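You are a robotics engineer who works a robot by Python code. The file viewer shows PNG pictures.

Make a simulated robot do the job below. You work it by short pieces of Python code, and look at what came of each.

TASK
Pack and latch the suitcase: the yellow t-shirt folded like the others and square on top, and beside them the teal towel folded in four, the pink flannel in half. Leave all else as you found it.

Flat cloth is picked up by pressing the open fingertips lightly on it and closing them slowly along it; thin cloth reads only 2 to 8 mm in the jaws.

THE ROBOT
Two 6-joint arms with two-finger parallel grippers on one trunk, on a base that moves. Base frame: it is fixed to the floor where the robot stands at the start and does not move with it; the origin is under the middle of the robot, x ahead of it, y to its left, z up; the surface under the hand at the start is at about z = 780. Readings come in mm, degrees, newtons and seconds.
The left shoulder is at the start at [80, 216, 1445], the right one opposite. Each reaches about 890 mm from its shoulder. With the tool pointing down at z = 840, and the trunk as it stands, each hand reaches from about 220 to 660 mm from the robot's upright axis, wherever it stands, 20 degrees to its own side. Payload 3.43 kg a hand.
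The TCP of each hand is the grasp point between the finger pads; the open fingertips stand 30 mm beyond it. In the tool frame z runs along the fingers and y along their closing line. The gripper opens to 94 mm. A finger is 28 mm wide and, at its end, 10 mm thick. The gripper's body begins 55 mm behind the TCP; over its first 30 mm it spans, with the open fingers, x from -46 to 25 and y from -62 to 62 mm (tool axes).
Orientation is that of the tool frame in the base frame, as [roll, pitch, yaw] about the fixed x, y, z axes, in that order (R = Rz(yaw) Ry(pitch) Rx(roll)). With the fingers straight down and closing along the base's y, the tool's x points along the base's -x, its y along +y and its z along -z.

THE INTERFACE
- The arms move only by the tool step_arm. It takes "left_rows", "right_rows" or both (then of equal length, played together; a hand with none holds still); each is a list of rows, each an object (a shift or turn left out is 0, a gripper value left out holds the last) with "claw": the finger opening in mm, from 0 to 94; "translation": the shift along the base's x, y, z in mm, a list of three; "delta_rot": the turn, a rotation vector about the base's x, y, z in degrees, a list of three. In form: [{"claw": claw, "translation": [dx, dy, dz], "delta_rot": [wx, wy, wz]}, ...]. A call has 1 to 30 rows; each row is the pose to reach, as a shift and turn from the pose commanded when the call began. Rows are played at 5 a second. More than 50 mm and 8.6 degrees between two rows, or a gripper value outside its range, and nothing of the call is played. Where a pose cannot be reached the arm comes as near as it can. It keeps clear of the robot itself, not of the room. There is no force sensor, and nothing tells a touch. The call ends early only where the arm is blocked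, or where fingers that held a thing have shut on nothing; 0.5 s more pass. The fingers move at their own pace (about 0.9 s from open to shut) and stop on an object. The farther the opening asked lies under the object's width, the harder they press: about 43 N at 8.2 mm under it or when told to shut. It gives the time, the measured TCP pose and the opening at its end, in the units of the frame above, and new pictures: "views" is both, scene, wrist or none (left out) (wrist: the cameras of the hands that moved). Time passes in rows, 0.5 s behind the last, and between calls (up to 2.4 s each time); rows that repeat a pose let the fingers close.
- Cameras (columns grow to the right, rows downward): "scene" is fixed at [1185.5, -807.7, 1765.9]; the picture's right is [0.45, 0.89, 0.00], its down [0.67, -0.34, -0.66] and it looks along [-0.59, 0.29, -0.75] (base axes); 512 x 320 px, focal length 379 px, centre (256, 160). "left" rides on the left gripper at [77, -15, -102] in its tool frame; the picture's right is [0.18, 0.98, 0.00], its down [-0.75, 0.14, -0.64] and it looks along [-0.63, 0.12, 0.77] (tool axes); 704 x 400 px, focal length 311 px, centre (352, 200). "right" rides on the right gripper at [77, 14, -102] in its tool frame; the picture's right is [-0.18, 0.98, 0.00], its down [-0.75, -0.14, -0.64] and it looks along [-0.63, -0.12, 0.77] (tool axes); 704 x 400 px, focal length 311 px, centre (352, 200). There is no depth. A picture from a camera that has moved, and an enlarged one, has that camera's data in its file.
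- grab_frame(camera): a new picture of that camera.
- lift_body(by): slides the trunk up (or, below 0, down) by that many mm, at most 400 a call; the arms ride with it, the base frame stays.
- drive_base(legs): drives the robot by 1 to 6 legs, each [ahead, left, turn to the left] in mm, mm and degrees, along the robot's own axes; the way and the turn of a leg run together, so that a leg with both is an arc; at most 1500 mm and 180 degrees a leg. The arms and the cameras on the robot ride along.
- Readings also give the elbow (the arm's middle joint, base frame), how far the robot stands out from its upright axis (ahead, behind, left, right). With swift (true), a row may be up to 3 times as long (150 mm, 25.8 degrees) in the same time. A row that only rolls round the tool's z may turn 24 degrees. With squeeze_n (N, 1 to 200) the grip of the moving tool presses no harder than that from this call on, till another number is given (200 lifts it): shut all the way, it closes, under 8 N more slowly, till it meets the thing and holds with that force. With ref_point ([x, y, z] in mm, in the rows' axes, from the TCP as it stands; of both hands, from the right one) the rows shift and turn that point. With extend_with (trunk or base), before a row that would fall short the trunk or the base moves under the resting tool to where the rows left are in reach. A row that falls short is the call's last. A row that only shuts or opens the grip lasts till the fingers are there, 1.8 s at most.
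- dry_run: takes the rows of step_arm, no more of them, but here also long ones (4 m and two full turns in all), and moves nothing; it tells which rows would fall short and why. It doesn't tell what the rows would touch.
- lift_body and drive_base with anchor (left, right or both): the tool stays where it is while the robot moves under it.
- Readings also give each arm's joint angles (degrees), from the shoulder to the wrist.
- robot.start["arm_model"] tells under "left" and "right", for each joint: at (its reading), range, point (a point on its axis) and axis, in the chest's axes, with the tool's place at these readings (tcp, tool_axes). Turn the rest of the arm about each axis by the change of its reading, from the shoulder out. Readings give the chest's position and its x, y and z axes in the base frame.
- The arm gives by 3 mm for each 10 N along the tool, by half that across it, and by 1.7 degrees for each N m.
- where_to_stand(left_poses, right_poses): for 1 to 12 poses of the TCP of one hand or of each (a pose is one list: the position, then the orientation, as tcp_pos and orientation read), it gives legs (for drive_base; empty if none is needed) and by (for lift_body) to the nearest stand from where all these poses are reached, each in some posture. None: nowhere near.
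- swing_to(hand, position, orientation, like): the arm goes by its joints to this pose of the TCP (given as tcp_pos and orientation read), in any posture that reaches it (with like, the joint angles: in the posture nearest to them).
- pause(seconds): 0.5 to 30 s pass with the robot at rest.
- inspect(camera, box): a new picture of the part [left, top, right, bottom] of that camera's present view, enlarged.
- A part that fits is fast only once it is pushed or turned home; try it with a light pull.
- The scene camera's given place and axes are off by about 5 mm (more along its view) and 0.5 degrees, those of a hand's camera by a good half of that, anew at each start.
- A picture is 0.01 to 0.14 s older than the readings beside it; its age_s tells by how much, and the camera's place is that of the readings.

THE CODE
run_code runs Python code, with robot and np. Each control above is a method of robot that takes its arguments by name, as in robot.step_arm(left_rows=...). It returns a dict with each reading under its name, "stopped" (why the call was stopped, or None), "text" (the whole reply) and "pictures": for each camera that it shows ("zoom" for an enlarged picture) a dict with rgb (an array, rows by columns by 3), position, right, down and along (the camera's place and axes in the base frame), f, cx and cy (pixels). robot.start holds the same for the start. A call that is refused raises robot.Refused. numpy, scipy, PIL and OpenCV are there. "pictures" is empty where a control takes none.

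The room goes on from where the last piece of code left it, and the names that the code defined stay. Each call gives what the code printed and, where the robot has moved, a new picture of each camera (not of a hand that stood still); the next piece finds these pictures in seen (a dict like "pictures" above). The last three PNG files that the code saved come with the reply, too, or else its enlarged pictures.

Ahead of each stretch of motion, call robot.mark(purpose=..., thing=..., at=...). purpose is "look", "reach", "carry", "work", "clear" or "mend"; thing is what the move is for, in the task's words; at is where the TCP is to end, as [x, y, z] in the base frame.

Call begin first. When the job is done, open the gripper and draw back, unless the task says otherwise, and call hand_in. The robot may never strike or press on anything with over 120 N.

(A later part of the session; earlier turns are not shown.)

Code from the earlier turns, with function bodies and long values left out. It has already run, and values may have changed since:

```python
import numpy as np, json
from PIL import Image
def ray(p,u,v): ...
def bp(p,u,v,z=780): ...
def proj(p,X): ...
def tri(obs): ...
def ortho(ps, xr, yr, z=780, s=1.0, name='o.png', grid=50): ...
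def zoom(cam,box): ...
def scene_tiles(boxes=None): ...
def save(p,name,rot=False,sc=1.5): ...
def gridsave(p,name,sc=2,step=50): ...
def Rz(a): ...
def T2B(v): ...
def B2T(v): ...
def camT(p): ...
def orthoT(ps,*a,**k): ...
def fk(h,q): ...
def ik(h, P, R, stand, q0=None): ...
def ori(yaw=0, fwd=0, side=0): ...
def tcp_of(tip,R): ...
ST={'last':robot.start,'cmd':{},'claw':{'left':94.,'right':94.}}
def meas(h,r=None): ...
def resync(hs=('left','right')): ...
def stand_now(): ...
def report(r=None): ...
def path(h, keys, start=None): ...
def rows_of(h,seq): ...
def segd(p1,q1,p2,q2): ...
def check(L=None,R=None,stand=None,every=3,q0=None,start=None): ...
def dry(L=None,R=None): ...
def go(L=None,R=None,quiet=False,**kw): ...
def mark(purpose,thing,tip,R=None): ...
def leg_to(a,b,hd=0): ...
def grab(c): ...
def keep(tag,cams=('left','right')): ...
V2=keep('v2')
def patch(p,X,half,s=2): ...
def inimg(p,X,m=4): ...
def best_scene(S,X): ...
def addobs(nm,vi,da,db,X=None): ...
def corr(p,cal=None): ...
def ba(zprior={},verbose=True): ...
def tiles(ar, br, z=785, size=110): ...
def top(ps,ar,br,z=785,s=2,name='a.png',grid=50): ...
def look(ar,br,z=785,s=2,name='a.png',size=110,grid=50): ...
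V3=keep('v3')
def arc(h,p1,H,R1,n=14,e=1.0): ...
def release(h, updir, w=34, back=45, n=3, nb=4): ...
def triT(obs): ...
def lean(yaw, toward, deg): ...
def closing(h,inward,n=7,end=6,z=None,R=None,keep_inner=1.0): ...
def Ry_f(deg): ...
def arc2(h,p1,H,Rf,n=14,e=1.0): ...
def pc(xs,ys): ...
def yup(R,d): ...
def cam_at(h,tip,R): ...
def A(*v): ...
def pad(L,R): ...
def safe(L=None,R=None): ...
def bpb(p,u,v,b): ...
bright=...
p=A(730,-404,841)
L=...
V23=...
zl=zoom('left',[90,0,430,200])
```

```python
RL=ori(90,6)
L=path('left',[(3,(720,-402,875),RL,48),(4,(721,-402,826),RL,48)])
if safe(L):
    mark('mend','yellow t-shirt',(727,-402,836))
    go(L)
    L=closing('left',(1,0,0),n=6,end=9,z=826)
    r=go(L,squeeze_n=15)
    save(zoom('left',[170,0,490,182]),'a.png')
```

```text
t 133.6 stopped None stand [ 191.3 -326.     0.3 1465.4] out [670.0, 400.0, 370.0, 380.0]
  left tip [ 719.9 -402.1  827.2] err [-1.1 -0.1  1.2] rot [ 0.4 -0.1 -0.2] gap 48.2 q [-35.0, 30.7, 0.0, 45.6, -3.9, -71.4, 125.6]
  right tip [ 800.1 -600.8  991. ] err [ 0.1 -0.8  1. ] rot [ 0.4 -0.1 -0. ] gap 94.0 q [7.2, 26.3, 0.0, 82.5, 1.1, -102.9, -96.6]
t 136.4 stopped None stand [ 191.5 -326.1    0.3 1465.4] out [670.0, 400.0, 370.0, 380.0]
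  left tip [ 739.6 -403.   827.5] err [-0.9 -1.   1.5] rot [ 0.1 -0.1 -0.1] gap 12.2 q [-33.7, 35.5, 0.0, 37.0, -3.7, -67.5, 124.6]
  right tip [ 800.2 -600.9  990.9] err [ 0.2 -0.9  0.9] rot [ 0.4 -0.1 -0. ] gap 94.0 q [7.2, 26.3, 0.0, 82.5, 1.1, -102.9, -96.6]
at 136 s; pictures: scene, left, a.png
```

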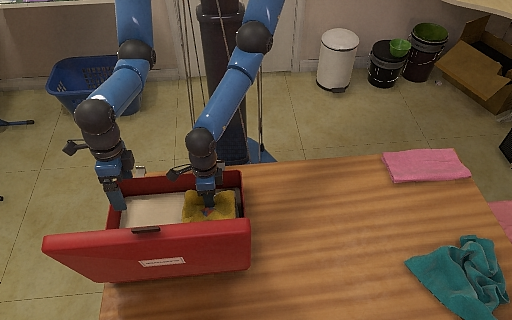

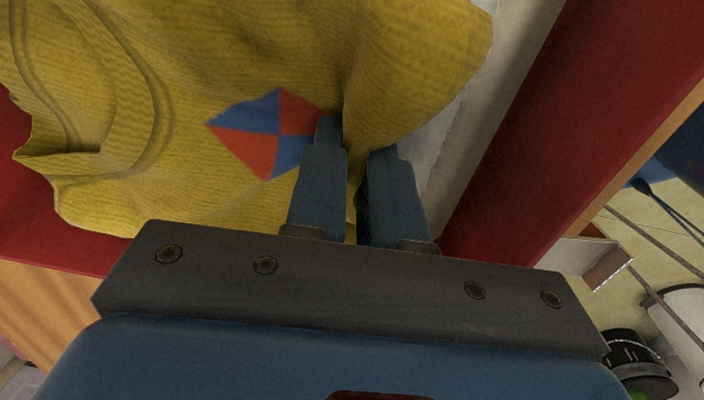

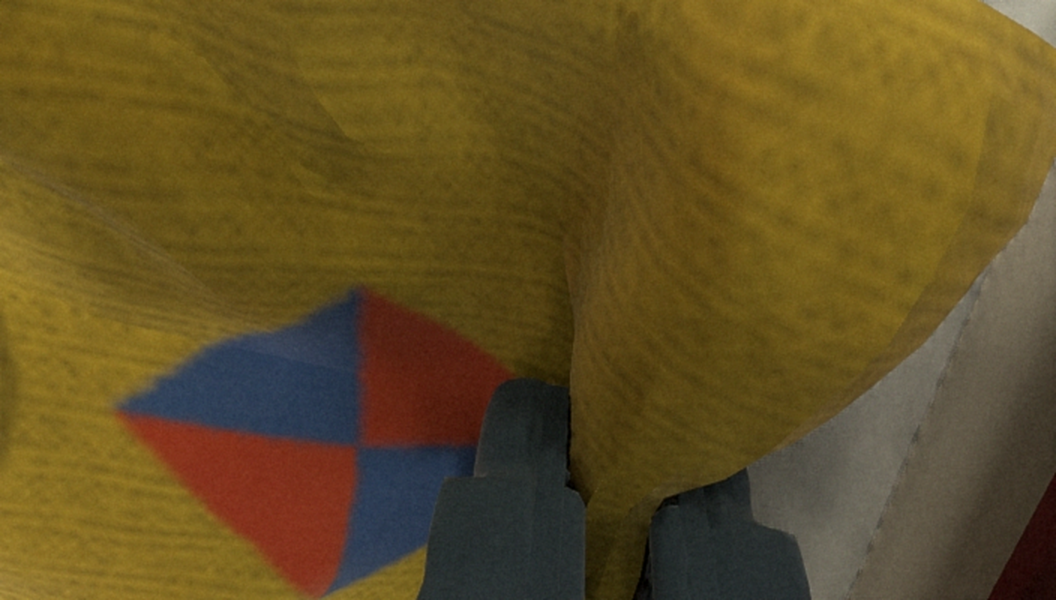

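```python
p=A(724,-402,833)
L=path('left',[(1,(738,-402,834),RL,0),(3,p,ori(90,10),0)])
L+=path('left',[(1,p,ori(90,10),20),(4,p+[-21,0,4],ori(90,8),54),(2,p+[-25,0,20],ori(90,8),56),(4,p+[-25,0,105],ori(90,8),56)],start=(p,ori(90,10),12))
if safe(L):
    mark('carry','yellow t-shirt',p)
    go(L)
    V24=keep('v24')
    zr=zoom('right',[280,130,490,270]);zr['cam']='right'
    a=top([V24['right'],zr],(660,940),(-540,-290),z=838,s=2.5,name='a.png',grid=25)
    zl=zoom('left',[90,0,430,200]);zl['cam']='left'
    b=top([V24['left'],zl],(660,940),(-540,-290),z=838,s=2.5,name='a.png',grid=25)
    Image.fromarray(np.hstack([a,b])).save('a.png')
```

```text
t 141.1 stopped None stand [ 191.8 -326.     0.3 1465.4] out [670.0, 400.0, 370.0, 380.0]
  left tip [ 698.4 -402.5  938.8] err [-0.6 -0.5  0.8] rot [ 0.2 -0.1 -0.1] gap 56.5 q [-36.9, 22.5, 0.0, 78.9, -5.0, -95.0, 125.8]
  right tip [ 800.4 -600.9  990.8] err [ 0.4 -0.9  0.8] rot [ 0.4 -0.1 -0. ] gap 94.0 q [7.2, 26.3, 0.0, 82.5, 1.1, -102.9, -96.6]
at 141 s; pictures: scene, left, a.png
```

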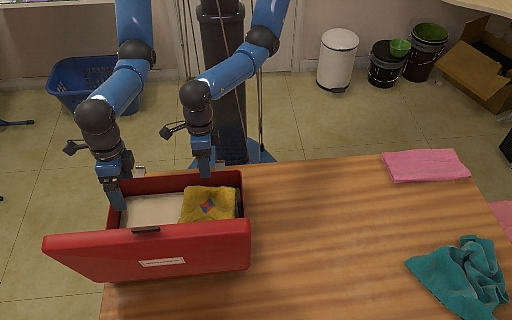

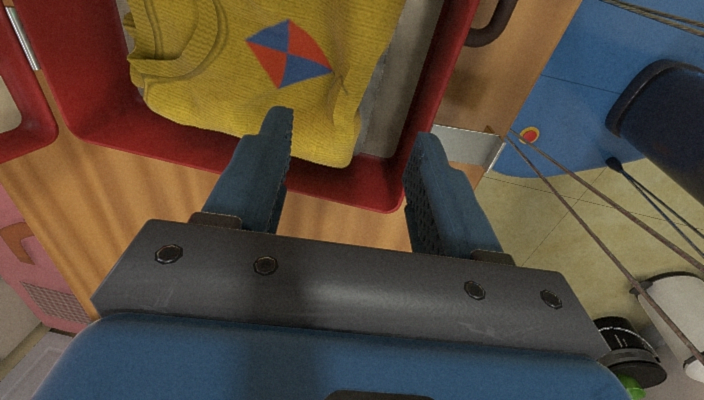

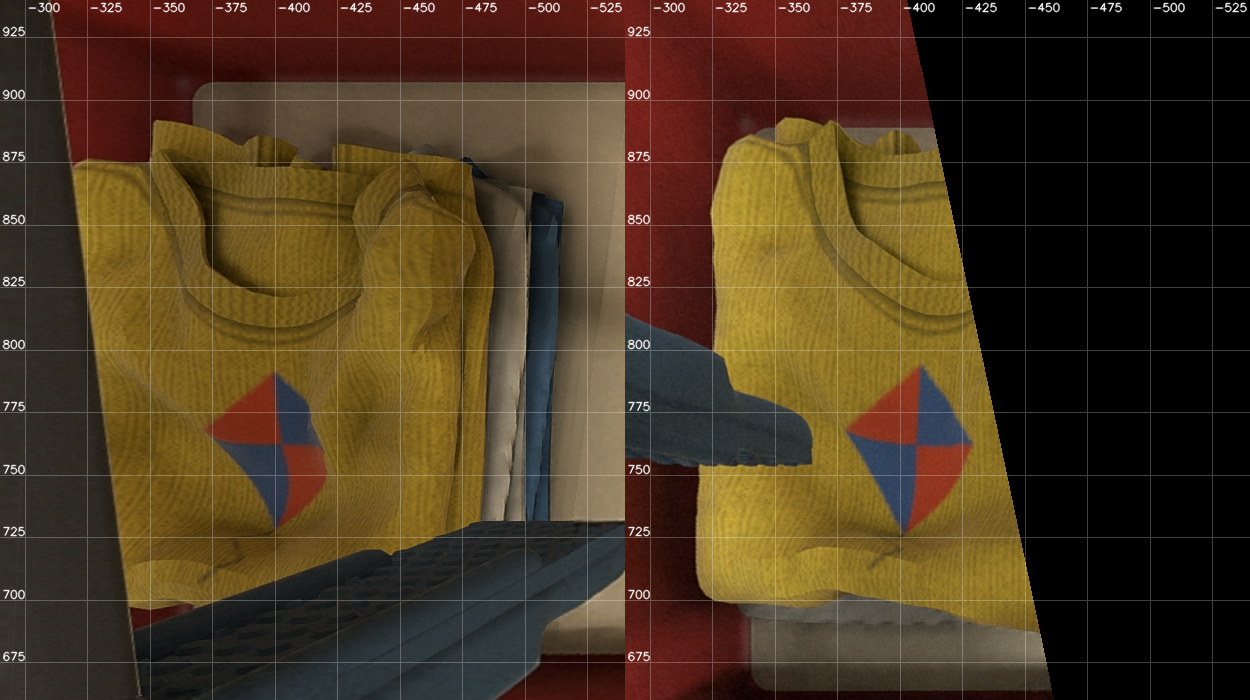

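```python
for st in [(195,170,0,1280),(195,200,0,1260)]:
  for h,tip,R in [('right',(968,135,788),ori(0,30,0)),('right',(968,135,788),ori(10,25,8)),('right',(960,140,784),ori(90,14,8)),('left',(912,335,783),ori(90,8)),('left',(880,330,860),ori(90,10))]:
    q,e,pts=ik(h,tcp_of(tip,R),R,st,ST['last'][h+'_joint angles']);print(st,h,tip,np.round(q),round(e,1),np.round(pts[3]))
mark('reach','teal towel',(698,120,939))
r=robot.drive_base(legs=[leg_to(193,190)]);ST['last']=r;resync();report()
```

```text
(195, 170, 0, 1280) right (968, 135, 788) [-17.  47.   0.  37. -10. -56.  21.] 0.0 [ 553.   42. 1062.]
(195, 170, 0, 1280) right (968, 135, 788) [-14.  50.   0.  32.   2. -56.   3.] 0.0 [ 569.   28. 1078.]
(195, 170, 0, 1280) right (960, 140, 784) [-14.  61.   0.  13.   5. -56. -78.] 13.6 [ 600.   34. 1137.]
(195, 170, 0, 1280) left (912, 335, 783) [ -5.  47.   0.  42.  -1. -81.  95.] 0.0 [ 564.  361. 1060.]
(195, 170, 0, 1280) left (880, 330, 860) [  -6.   39.    0.   71.   -1. -100.   95.] 0.0 [ 529.  361. 1021.]
(195, 200, 0, 1260) right (968, 135, 788) [-15.  44.   0.  47.  -8. -62.  17.] 0.0 [ 543.   55. 1024.]
(195, 200, 0, 1260) right (968, 135, 788) [-11.  47.   0.  43.   3. -63.   1.] 0.0 [ 558.   41. 1038.]
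(195, 200, 0, 1260) right (960, 140, 784) [-11.  63.   0.  13.   6. -59. -81.] 3.0 [ 607.   50. 1127.]
(195, 200, 0, 1260) left (912, 335, 783) [ -8.  47.   0.  45.  -1. -84.  98.] 0.0 [ 563.  377. 1041.]
(195, 200, 0, 1260) left (880, 330, 860) [  -9.   40.    0.   72.   -2. -102.   98.] 0.0 [ 534.  376. 1008.]
t 144.8 stopped None stand [ 193.3  200.4    0.4 1465.4] out [670.0, 400.0, 350.0, 380.0]
  left tip [700.1 124.2 939.1] err [0. 0. 0.] rot [0. 0. 0.] gap 56.5 q [-36.9, 22.5, 0.0, 78.9, -5.0, -95.0, 125.8]
  right tip [802.2 -73.3 991. ] err [0. 0. 0.] rot [0. 0. 0.] gap 94.0 q [7.0, 26.3, 0.0, 82.6, 0.7, -102.9, -96.5]
at 145 s; pictures: scene, right, left
```

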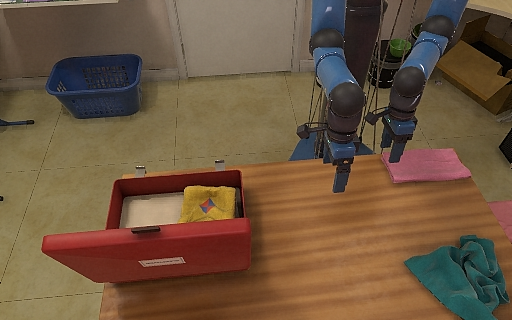

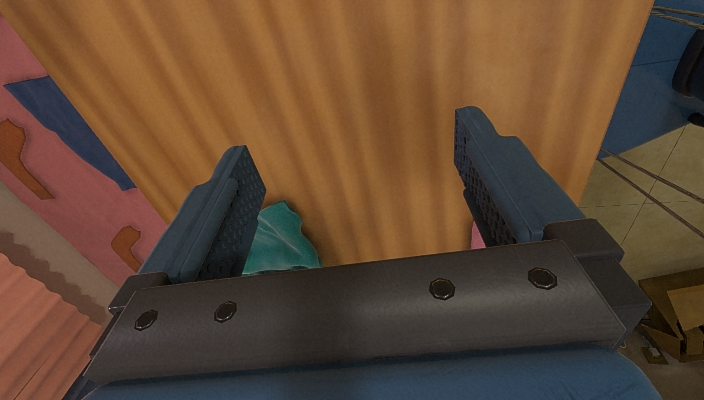

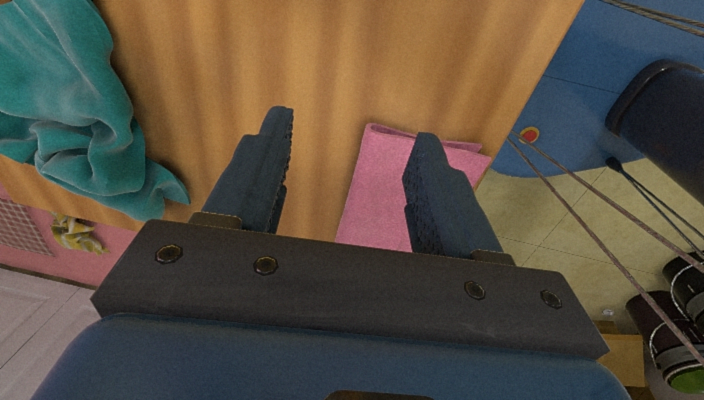

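```python
V25=keep('v25')
zl=zoom('left',[0,90,230,230]);zl['cam']='left';bright(zl,'a.png')
zs=zoom('scene',[440,226,512,271]);zs['cam']='scene';bright(zs,'b.png',sc=2)
q=dict(V3['left']);q['rgb']=V3['left']['rgb'][200:400,450:704];bright(q,'c.png',sc=4)
```

```text
at 145 s; pictures: a.png, b.png, c.png
```

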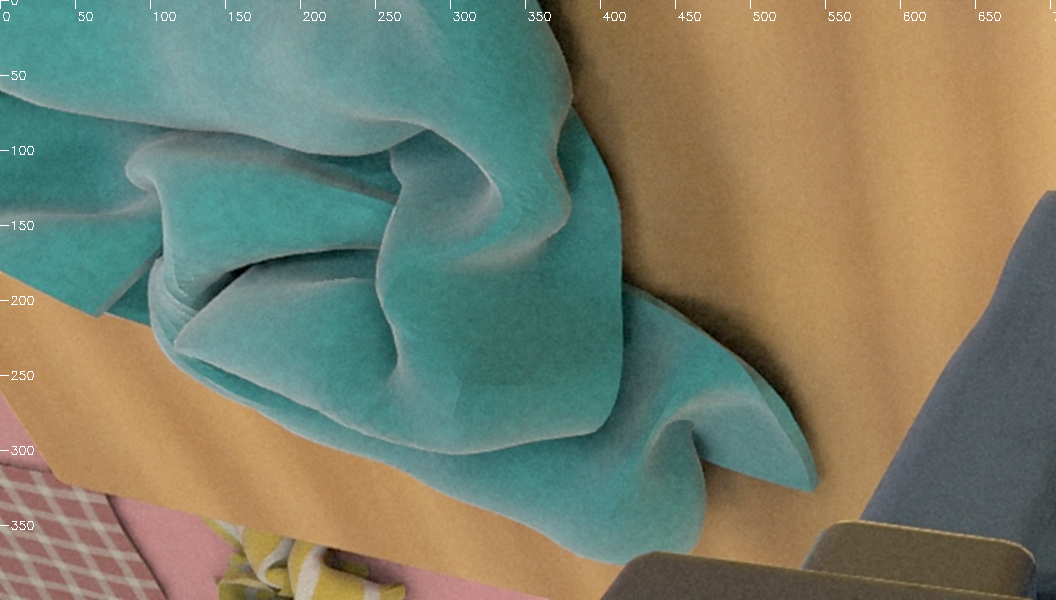

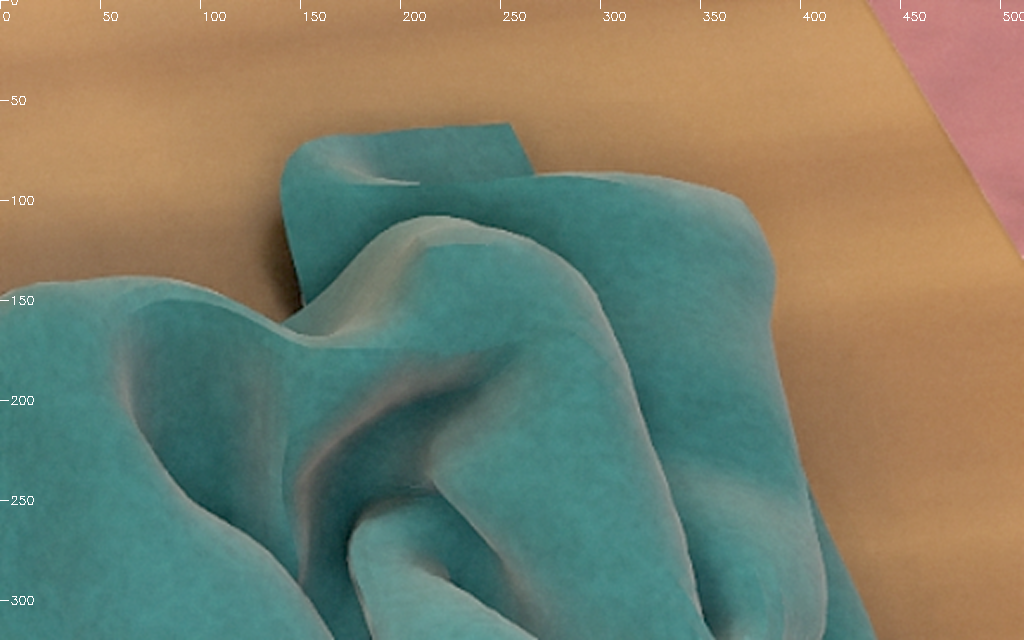

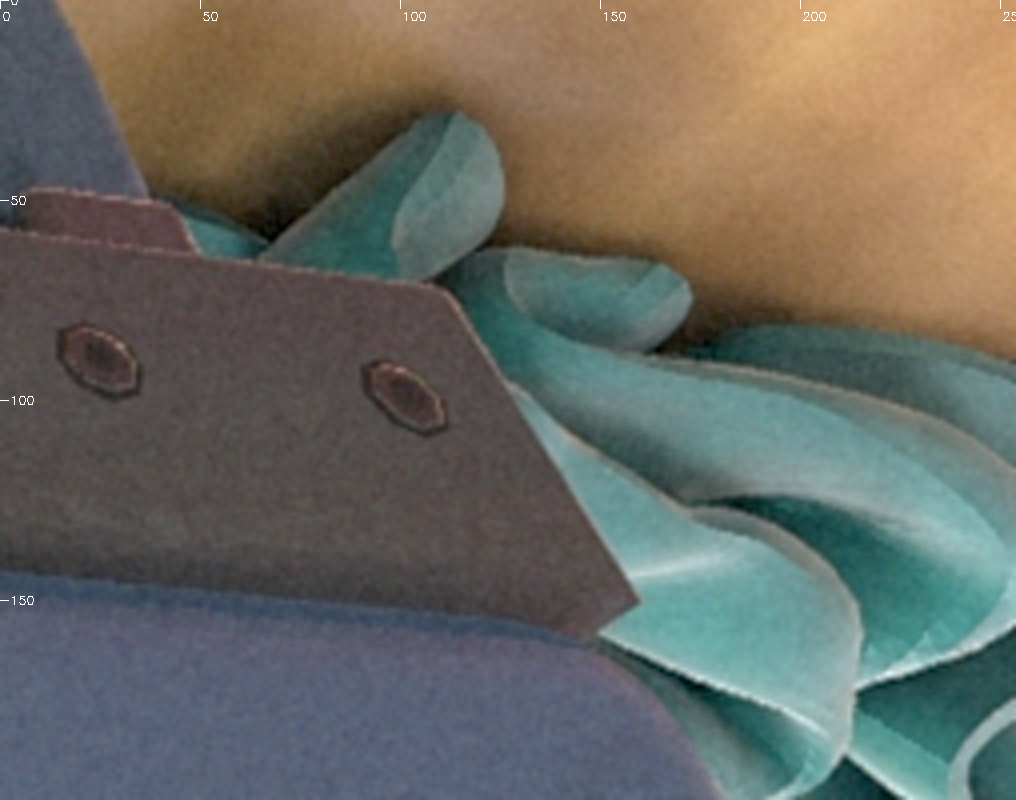

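```python
print('B',triT([(zl,542,326),(zs,255,62)]),'ridge',triT([(zl,455,275),(zs,175,85)]))
DZ=225
L=path('left',[(5,(790,250,1040),ori(90,14),52),(6,(895,335,865+DZ),ori(90,14),46)])
R=path('right',[(3,(820,-50,1030),ori(90,12,2),80),(8,(945,125,845+DZ),ori(90,20,6),46)])
check(L,R,every=0)
if safe(L,R):
    mark('reach','teal towel',(960,135,784))
    go(L,R)
    r=robot.lift_body(by=-DZ);ST['last']=r;resync();report()
    V26=keep('v26')
    a=top([V26['left']],(860,1010),(270,420),z=786,s=3.5,name='a.png',grid=25)
    b=top([V26['right']],(900,1050),(80,230),z=786,s=3.5,name='a.png',grid=25)
    Image.fromarray(np.hstack([a,b])).save('a.png')
```

```text
B (array([900.02895552, 357.49559892, 785.82946253]), [array([ 0. , -0.8]), array([ 0.8, -0.5])]) ridge (array([916.62895922, 308.97032568, 809.68681652]), [array([  0.4, -10.3]), array([ 9.7, -6. ])])
left rows 11 max step [42.3  1.2] unreached [] qmin [ -33.   22.   73.   -5. -105.   98.] qmax [ -9.  42.  91.  -2. -98. 122.] max dq 5.0
right rows 11 max step [37.4  2.1] unreached [] qmin [ -11.   26.   60.    2. -104.  -96.] qmax [  7.  46.  89.   4. -85. -79.] max dq 8.0
arm axis clearance 212
t 148.1 stopped None stand [ 194.1  199.8    0.4 1465.4] out [780.0, 400.0, 350.0, 340.0]
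  left tip [ 896.1  334.8 1088.6] err [ 1.1 -0.2 -1.4] rot [ 0.   0.2 -0.2] gap 47.5 q [-8.5, 41.7, 0.0, 72.8, -2.0, -100.7, 97.4]
  right tip [ 945.6  124.5 1069.9] err [ 0.6 -0.5 -0.1] rot [ 0.  -0.1 -0.1] gap 46.1 q [-10.7, 45.7, 0.0, 60.1, 2.0, -84.9, -78.7]
t 151.3 stopped None stand [ 193.1  199.1    0.4 1240.3] out [780.0, 400.0, 350.0, 340.0]
  left tip [895.6 334.2 864.8] err [0. 0. 0.] rot [0. 0. 0.] gap 47.5 q [-8.5, 41.8, 0.0, 72.8, -1.9, -100.8, 97.4]
  right tip [944.9 124.  845.3] err [0. 0. 0.] rot [0. 0. 0.] gap 46.1 q [-10.7, 45.7, 0.0, 60.1, 2.0, -84.9, -78.7]
at 151 s; pictures: scene, right, left, a.png
```

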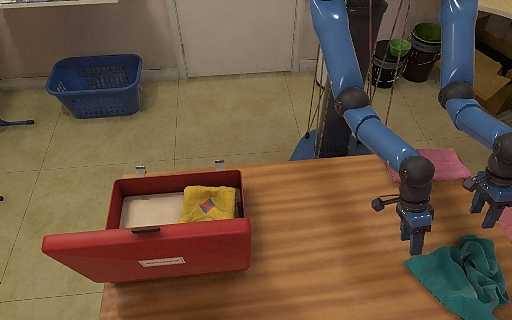

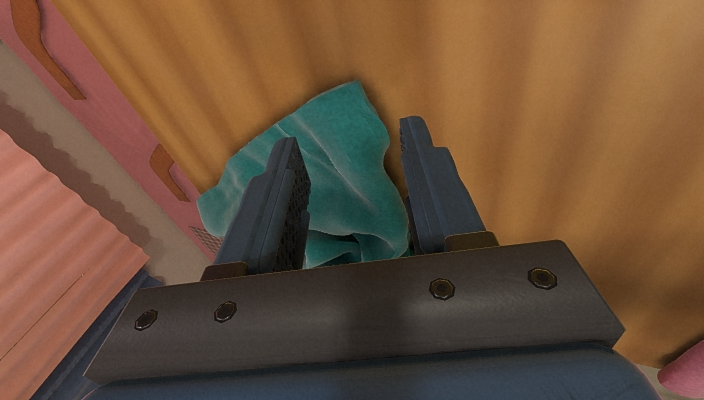

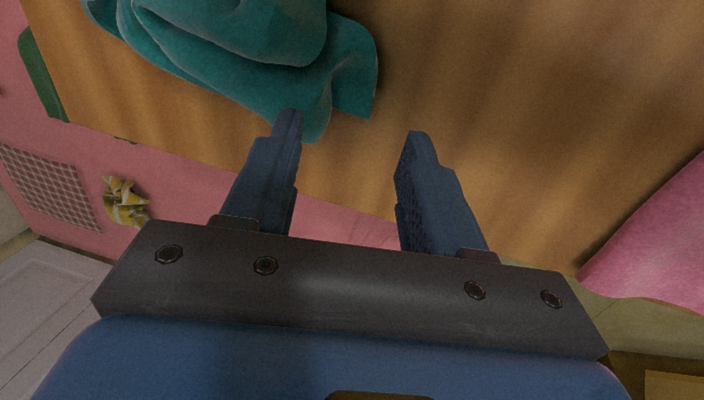

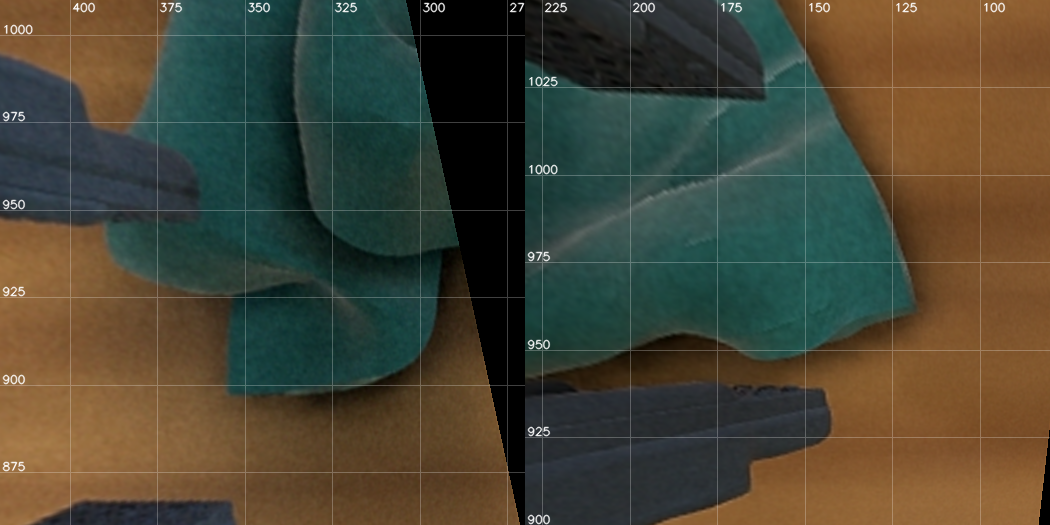

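```python
nA=A(-.38,.92,0);tA=A(.92,.38,0)
def lean2(yaw,v): return ori(yaw,v[0],v[1])
RL=ori(0,10,-4);RR_=lean2(22,24*tA+4*nA)
L=path('left',[(11,(912,340,825),RL,42),(3,(914,340,790),RL,42),(1,(914,340,783),RL,42)])
R=path('right',[(10,(972,141,820),RR_,44),(4,(978,143,792),RR_,44),(1,(978,143,786),RR_,44)])
check(L,R,every=0)
if safe(L,R):
    go(L,R)
    bright(zoom('right',[235,60,495,208]),'a.png');bright(zoom('left',[235,40,495,188]),'b.png')
```

```text
left rows 15 max step [13.6  8.1] unreached [] qmin [  -8.   42.   51.   -1. -100.    6.] qmax [ -6.  46.  72.   3. -86.  89.] max dq 8.0
right rows 15 max step [8.1 6.9] unreached [] qmin [-11.  47.  31.   3. -84. -72.] qmax [ -9.  55.  58.  10. -63. -13.] max dq 7.0
arm axis clearance 207
t 154.7 stopped None stand [ 192.3  199.1    0.4 1240.4] out [810.0, 400.0, 350.0, 340.0]
  left tip [914.1 340.4 784.6] err [0.1 0.4 1.6] rot [-0.1 -0.3  0.2] gap 41.4 q [-6.0, 45.4, 0.0, 51.7, 3.0, -86.4, 5.9]
  right tip [978.  142.7 788.1] err [-0.  -0.3  2.1] rot [ 0.2 -0.2  0.2] gap 46.1 q [-9.3, 54.5, 0.0, 31.7, 10.2, -63.8, -15.1]
at 155 s; pictures: scene, right, left, a.png, b.png
```

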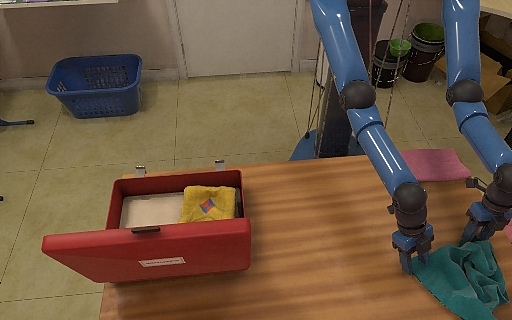

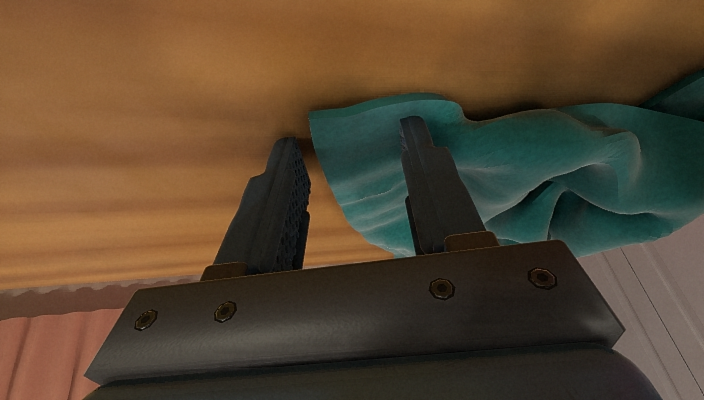

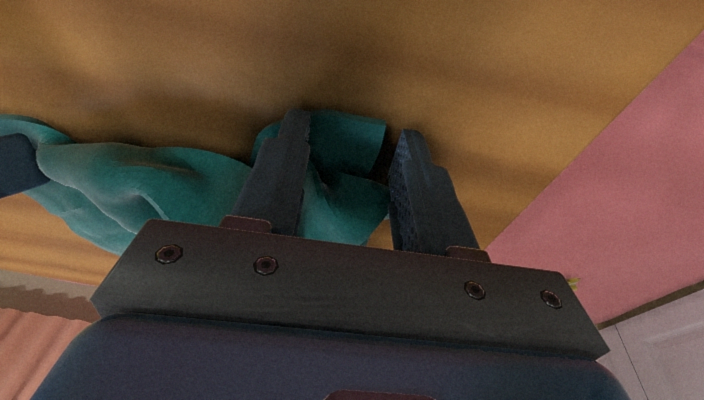

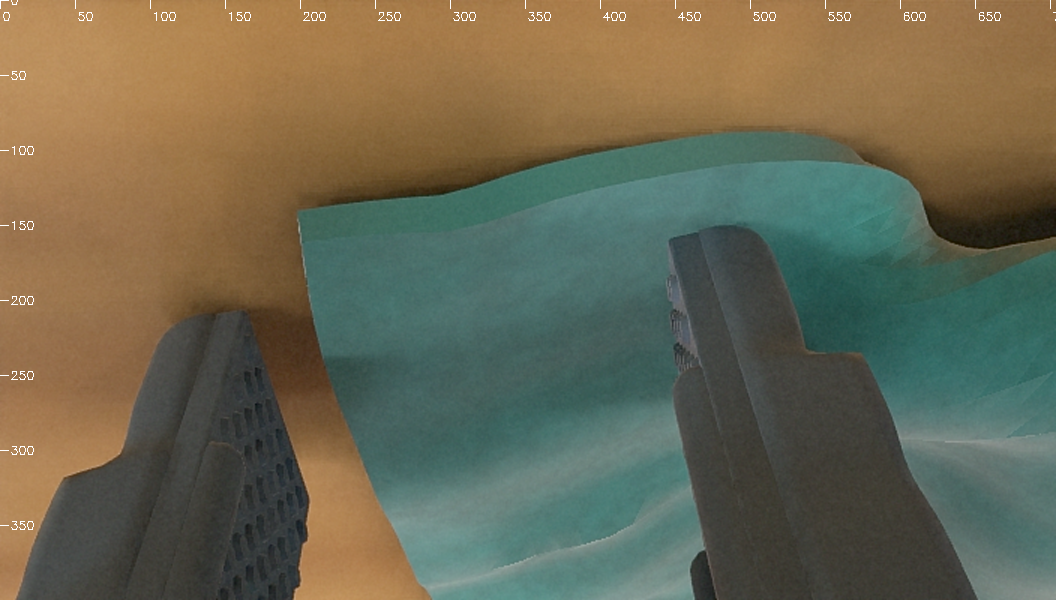

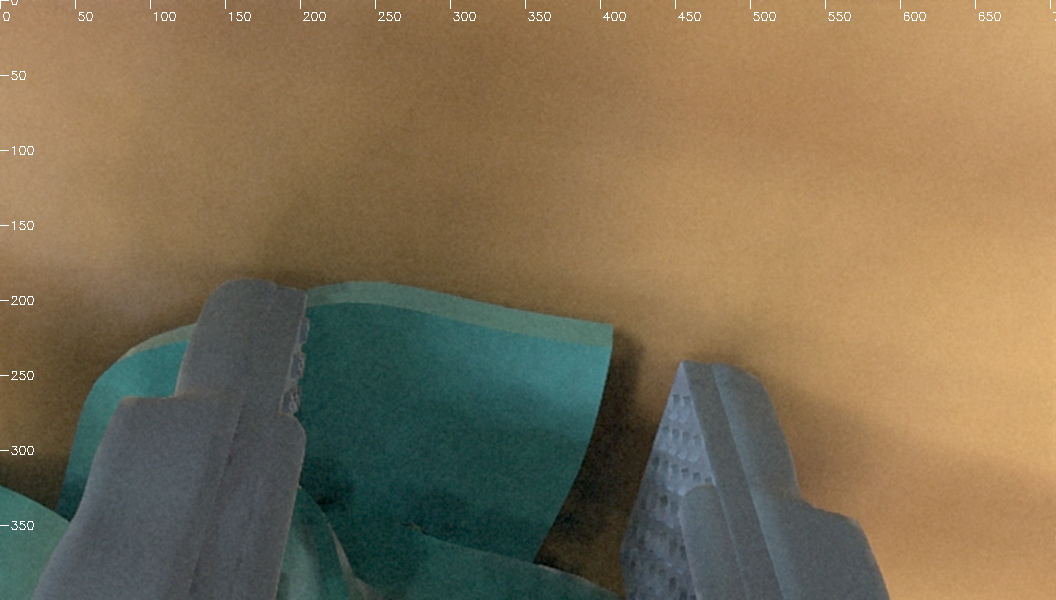

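```python
mark('work','teal towel',(790,130,930))
L=closing('left',(0,-1,0),n=6,end=6,z=782.3,keep_inner=.8);R=closing('right',nA,n=6,end=6,z=785,keep_inner=.8)
r=go(L,R,squeeze_n=25)
if r['left_finger_gap']>2.5 and r['right_finger_gap']>2.5:
    L=path('left',[(3,(900,330,810),None,0),(7,(790,345,930),ori(0,26,-8),0)])
    R=path('right',[(3,(955,150,815),None,0),(7,(790,115,930),ori(0,26,8),0)])
    check(L,R,every=0)
    if safe(L,R):
        go(L,R)
        bright(zoom('scene',[340,150,512,300]),'a.png',sc=2)
```

```text
t 157.8 stopped None stand [ 191.3  199.     0.4 1240.3] out [800.0, 400.0, 350.0, 340.0]
  left tip [913.1 326.1 784.6] err [-0.9  0.5  2.3] rot [-0.1 -0.4  0.2] gap 3.6 q [-7.3, 45.6, 0.0, 51.1, 2.8, -86.0, 7.2]
  right tip [972.4 156.3 788.4] err [ 0.2 -0.7  3.4] rot [-0.   0.  -0.3] gap 4.3 q [-10.8, 53.8, 0.0, 33.1, 9.1, -64.5, -12.9]
left rows 10 max step [31.9  2.4] unreached [] qmin [  -7.   24.   52.    3. -112.    7.] qmax [ -6.  46. 115.   6. -87.   9.] max dq 8.0
right rows 10 max step [40.8  3.1] unreached [] qmin [ -13.   25.   37.    2. -111.  -13.] qmax [-10.  52. 113.   9. -67.  15.] max dq 9.0
arm axis clearance 181
t 161.0 stopped None stand [ 193.8  199.2    0.4 1240.3] out [610.0, 400.0, 350.0, 340.0]
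  left tip [789.4 345.4 930.2] err [-0.6  0.4  0.2] rot [-0.4 -0.   0.1] gap 2.9 q [-5.6, 23.8, 0.0, 115.3, 6.1, -112.2, 9.0]
  right tip [789.8 115.7 930.1] err [-0.2  0.7  0.1] rot [-0.1 -0.1  0. ] gap 4.3 q [-13.3, 24.7, 0.0, 113.7, 1.5, -111.2, 14.6]
at 161 s; pictures: scene, right, left, a.png
```

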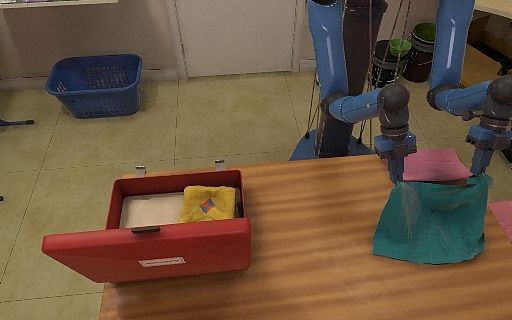

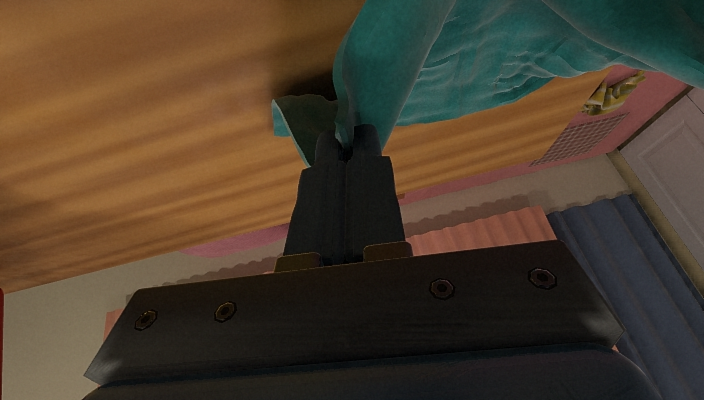

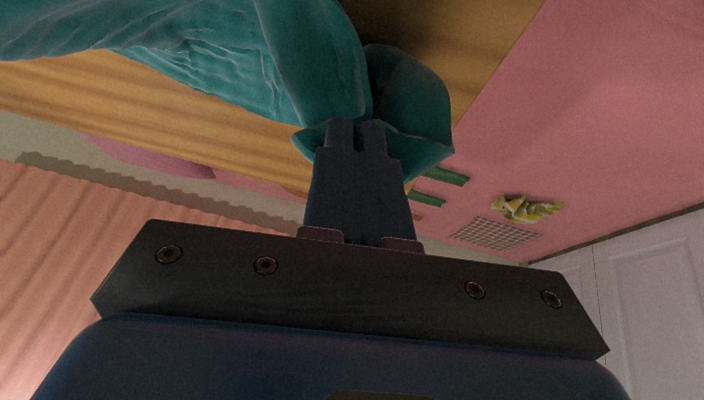

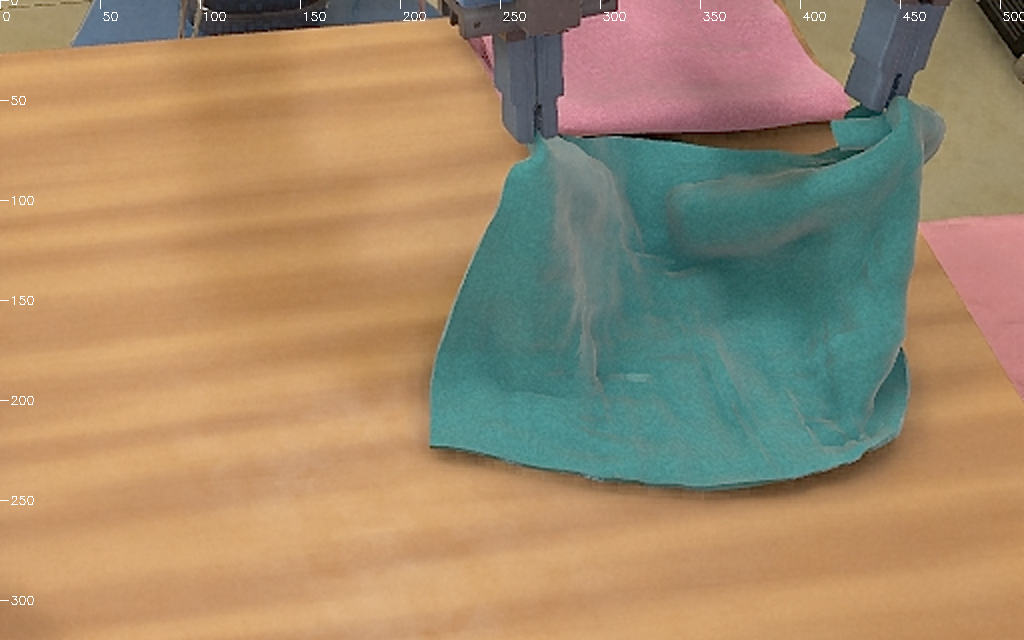

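```python
V27=keep('v27')
bright(zoom('scene',[445,155,512,197]),'a.png',sc=2)
bright(zoom('left',[230,0,530,200]),'b.png',g=.6,k=320)
bright(zoom('right',[260,0,704,190]),'c.png',g=.6,k=320)
```

```text
at 161 s; pictures: a.png, b.png, c.png
```

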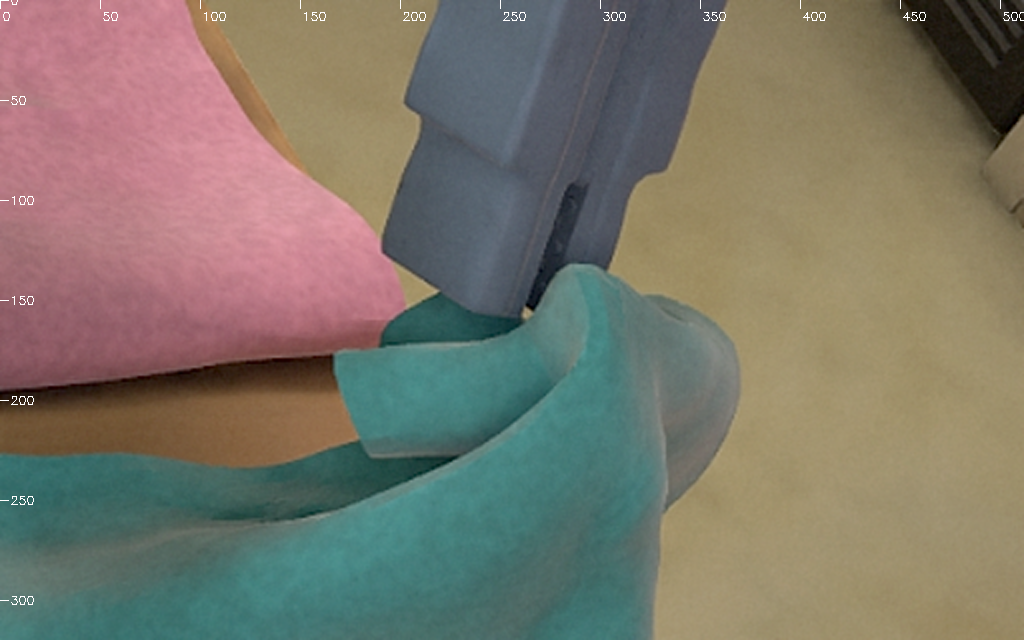

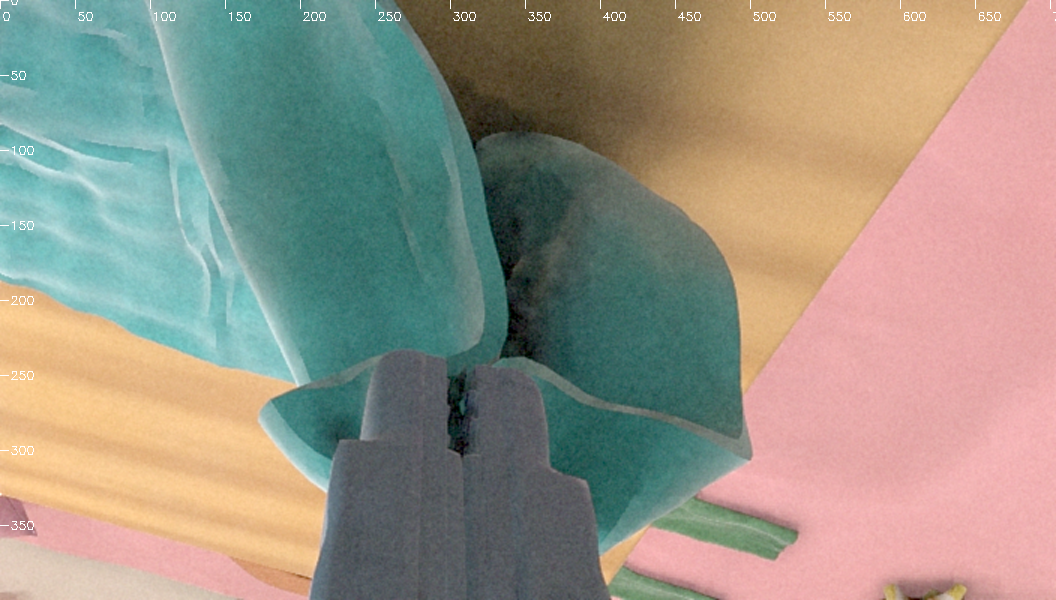

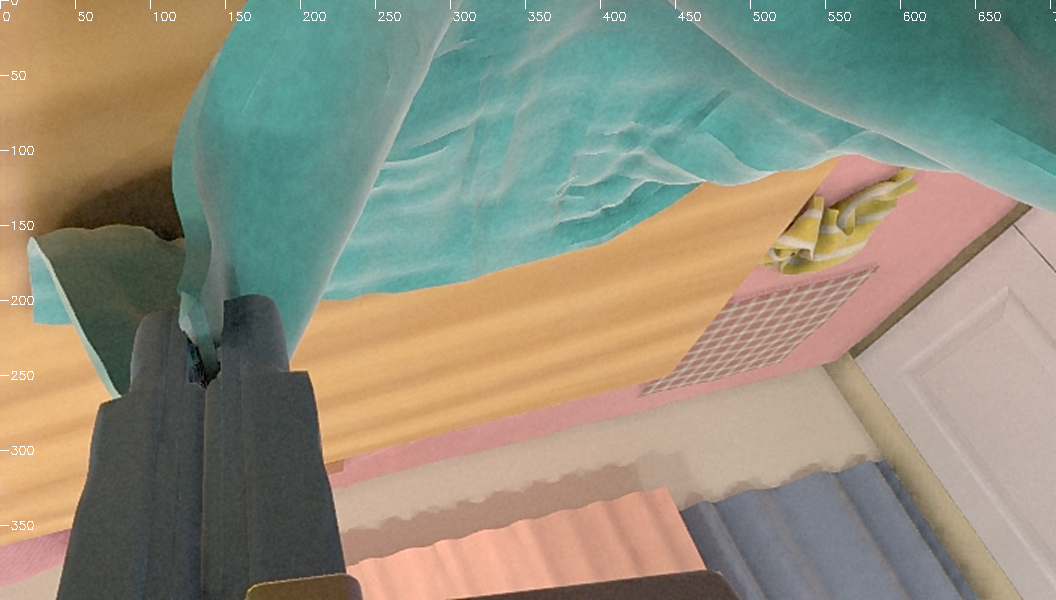

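```python
L=path('left',[(5,(790,365,935),ori(0,26,-12),0)]);R=path('right',[(5,(790,55,935),ori(0,26,12),0)])
if safe(L,R):
    mark('work','teal towel',(790,55,1130))
    go(L,R,squeeze_n=45)
    bright(zoom('scene',[340,150,512,300]),'a.png',sc=2)
    r=robot.lift_body(by=200);ST['last']=r;resync();report()
    bright(zoom('scene',[312,70,512,270]),'b.png',sc=2)
```

```text
t 163.2 stopped None stand [ 193.4  199.2    0.4 1240.3] out [610.0, 400.0, 350.0, 340.0]
  left tip [790.  365.6 934.8] err [ 0.   0.6 -0.2] rot [-0.2 -0.2  0.2] gap 2.5 q [-0.7, 23.8, 0.0, 115.6, 12.4, -112.2, 8.1]
  right tip [789.8  55.2 934.7] err [-0.2  0.2 -0.3] rot [ 0.1 -0.1 -0.1] gap 4.0 q [-2.9, 23.6, 0.0, 116.1, 10.9, -112.1, 10.0]
t 166.3 stopped None stand [ 193.7  199.2    0.4 1440. ] out [610.0, 400.0, 350.0, 340.0]
  left tip [ 790.1  365.4 1134.4] err [0. 0. 0.] rot [0. 0. 0.] gap 2.5 q [-0.8, 23.8, 0.0, 115.6, 12.4, -112.2, 8.1]
  right tip [ 790.1   54.9 1133.9] err [0. 0. 0.] rot [0. 0. 0.] gap 4.0 q [-2.9, 23.5, 0.0, 116.0, 11.0, -112.0, 10.0]
at 166 s; pictures: scene, right, left, a.png, b.png
```

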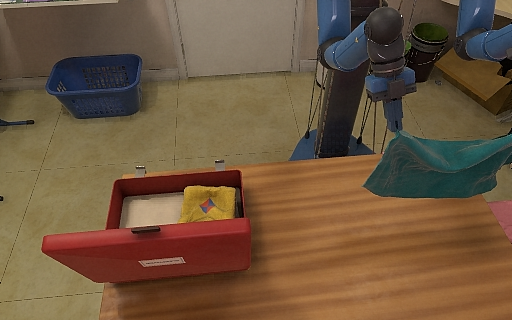

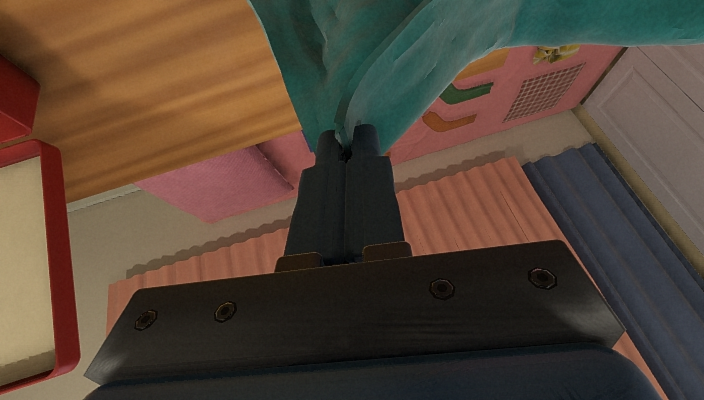

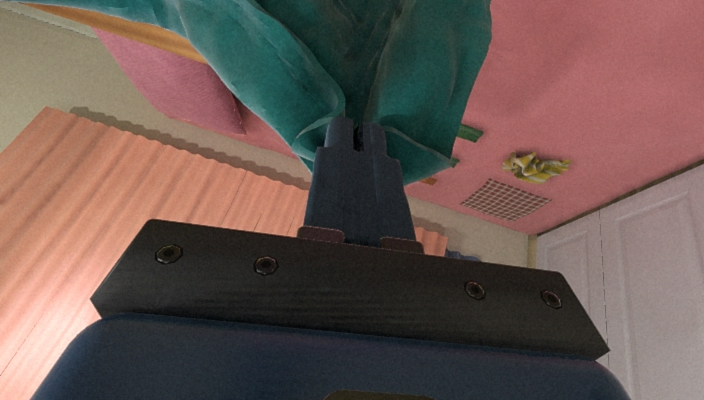

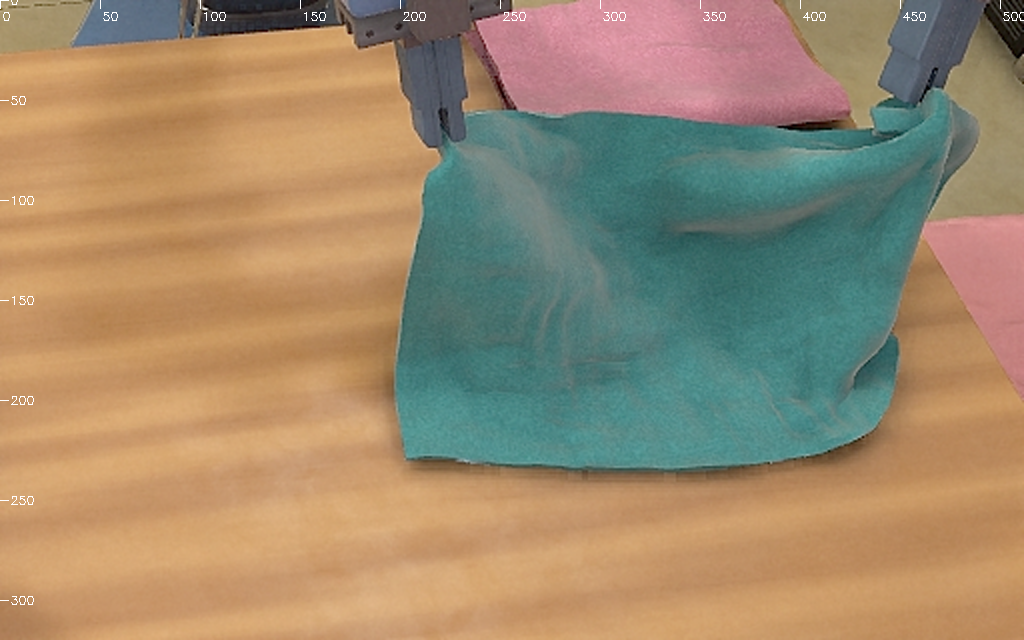

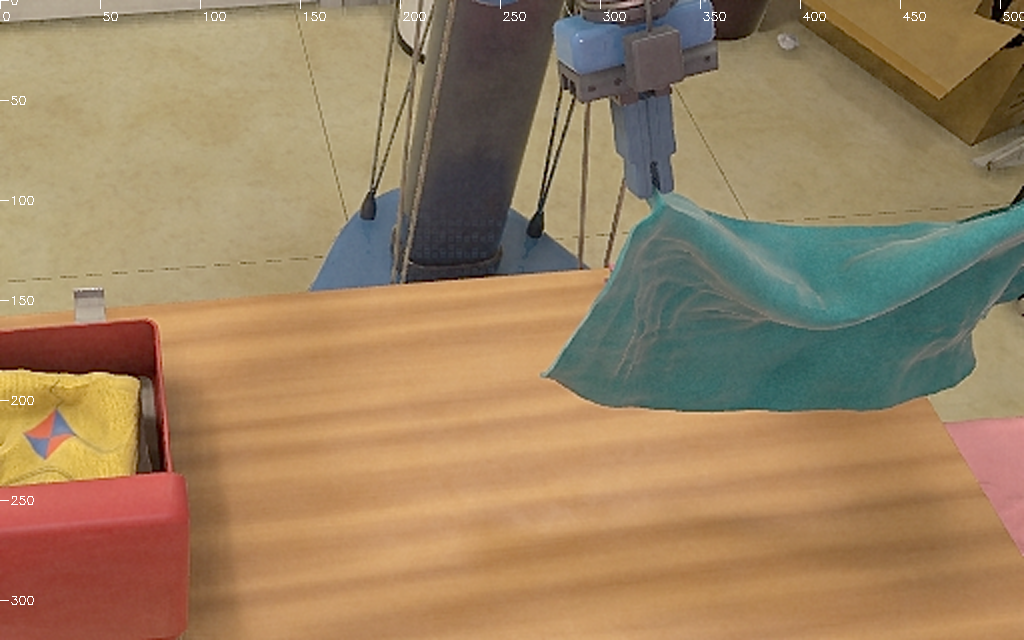

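```python
mark('carry','teal towel',(790,-170,1134))
r=robot.drive_base(legs=[leg_to(192,-35)]);ST['last']=r;resync();report()
V28=keep('v28')
zs=zoom('scene',[240,90,470,234]);zs['cam']='scene';bright(zs,'a.png',sc=2)
```

```text
t 168.5 stopped None stand [ 188.8  -29.9   -0.3 1440.1] out [610.0, 400.0, 340.0, 370.0]
  left tip [ 787.3  128.1 1134.5] err [0. 0. 0.] rot [0. 0. 0.] gap 2.5 q [-0.7, 23.8, 0.0, 115.7, 12.4, -112.2, 8.1]
  right tip [ 783.3 -182.4 1135. ] err [0. 0. 0.] rot [0. 0. 0.] gap 4.0 q [-2.9, 23.6, 0.0, 116.0, 10.9, -112.1, 10.0]
at 169 s; pictures: scene, right, left, a.png
```

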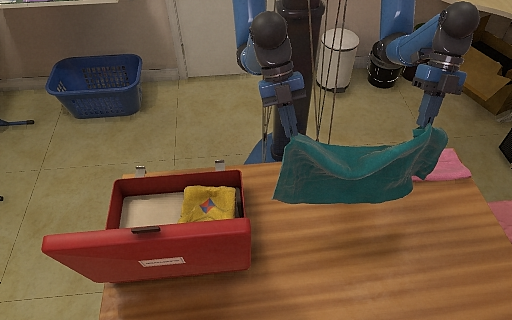

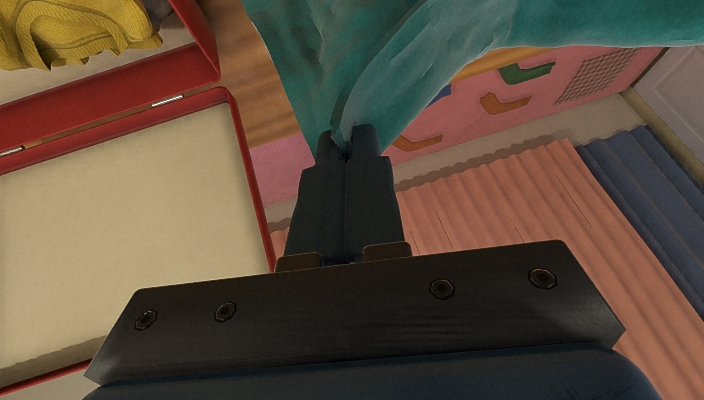

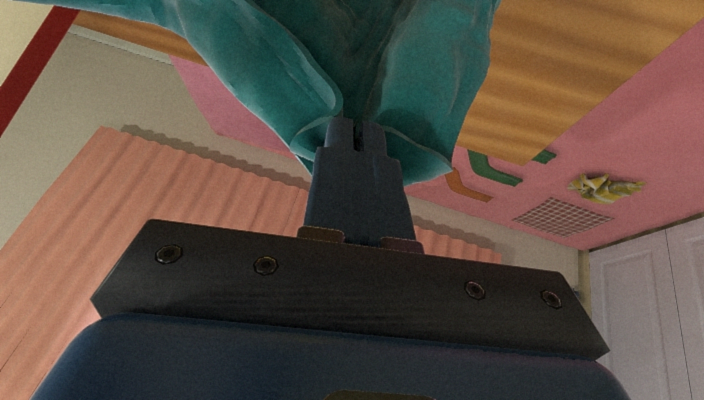

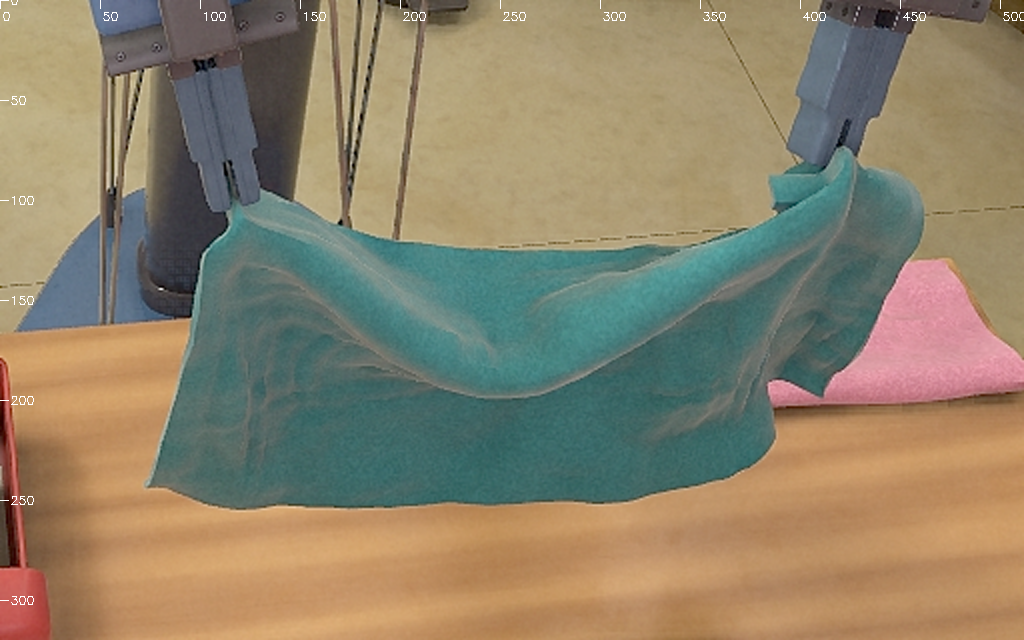

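```python
L=path('left',[(5,(787,195,1135),ori(0,26,-18),0)]);R=path('right',[(5,(785,-185,1135),ori(0,26,18),0)])
if safe(L,R):
    mark('work','teal towel',L[-1][0],L[-1][1])
    go(L,R)
    V29=keep('v29')
    zs=zoom('scene',[260,90,500,240]);zs['cam']='scene';bright(zs,'a.png',sc=2)
    zs2=zoom('scene',[410,100,506,190]);zs2['cam']='scene';bright(zs2,'b.png',sc=2)
    bright(zoom('left',[200,0,560,204]),'c.png',g=.6,k=320)
```

```text
t 172.7 stopped None stand [ 188.7  -34.    -0.3 1440.1] out [610.0, 400.0, 350.0, 370.0]
  left tip [ 787.1  192.  1135.3] err [ 0.1 -3.   0.3] rot [ 0.5  0.2 -0.1] gap 2.5 q [11.1, 24.5, 0.0, 113.4, 23.5, -112.9, 3.1]
  right tip [ 784.9 -188.7 1134.4] err [-0.1 -3.7 -0.6] rot [ 0.1 -0.2 -0.1] gap 4.0 q [0.9, 23.2, 0.0, 115.1, 19.2, -110.5, 10.1]
at 174 s; pictures: scene, right, left, a.png, b.png, c.png
```

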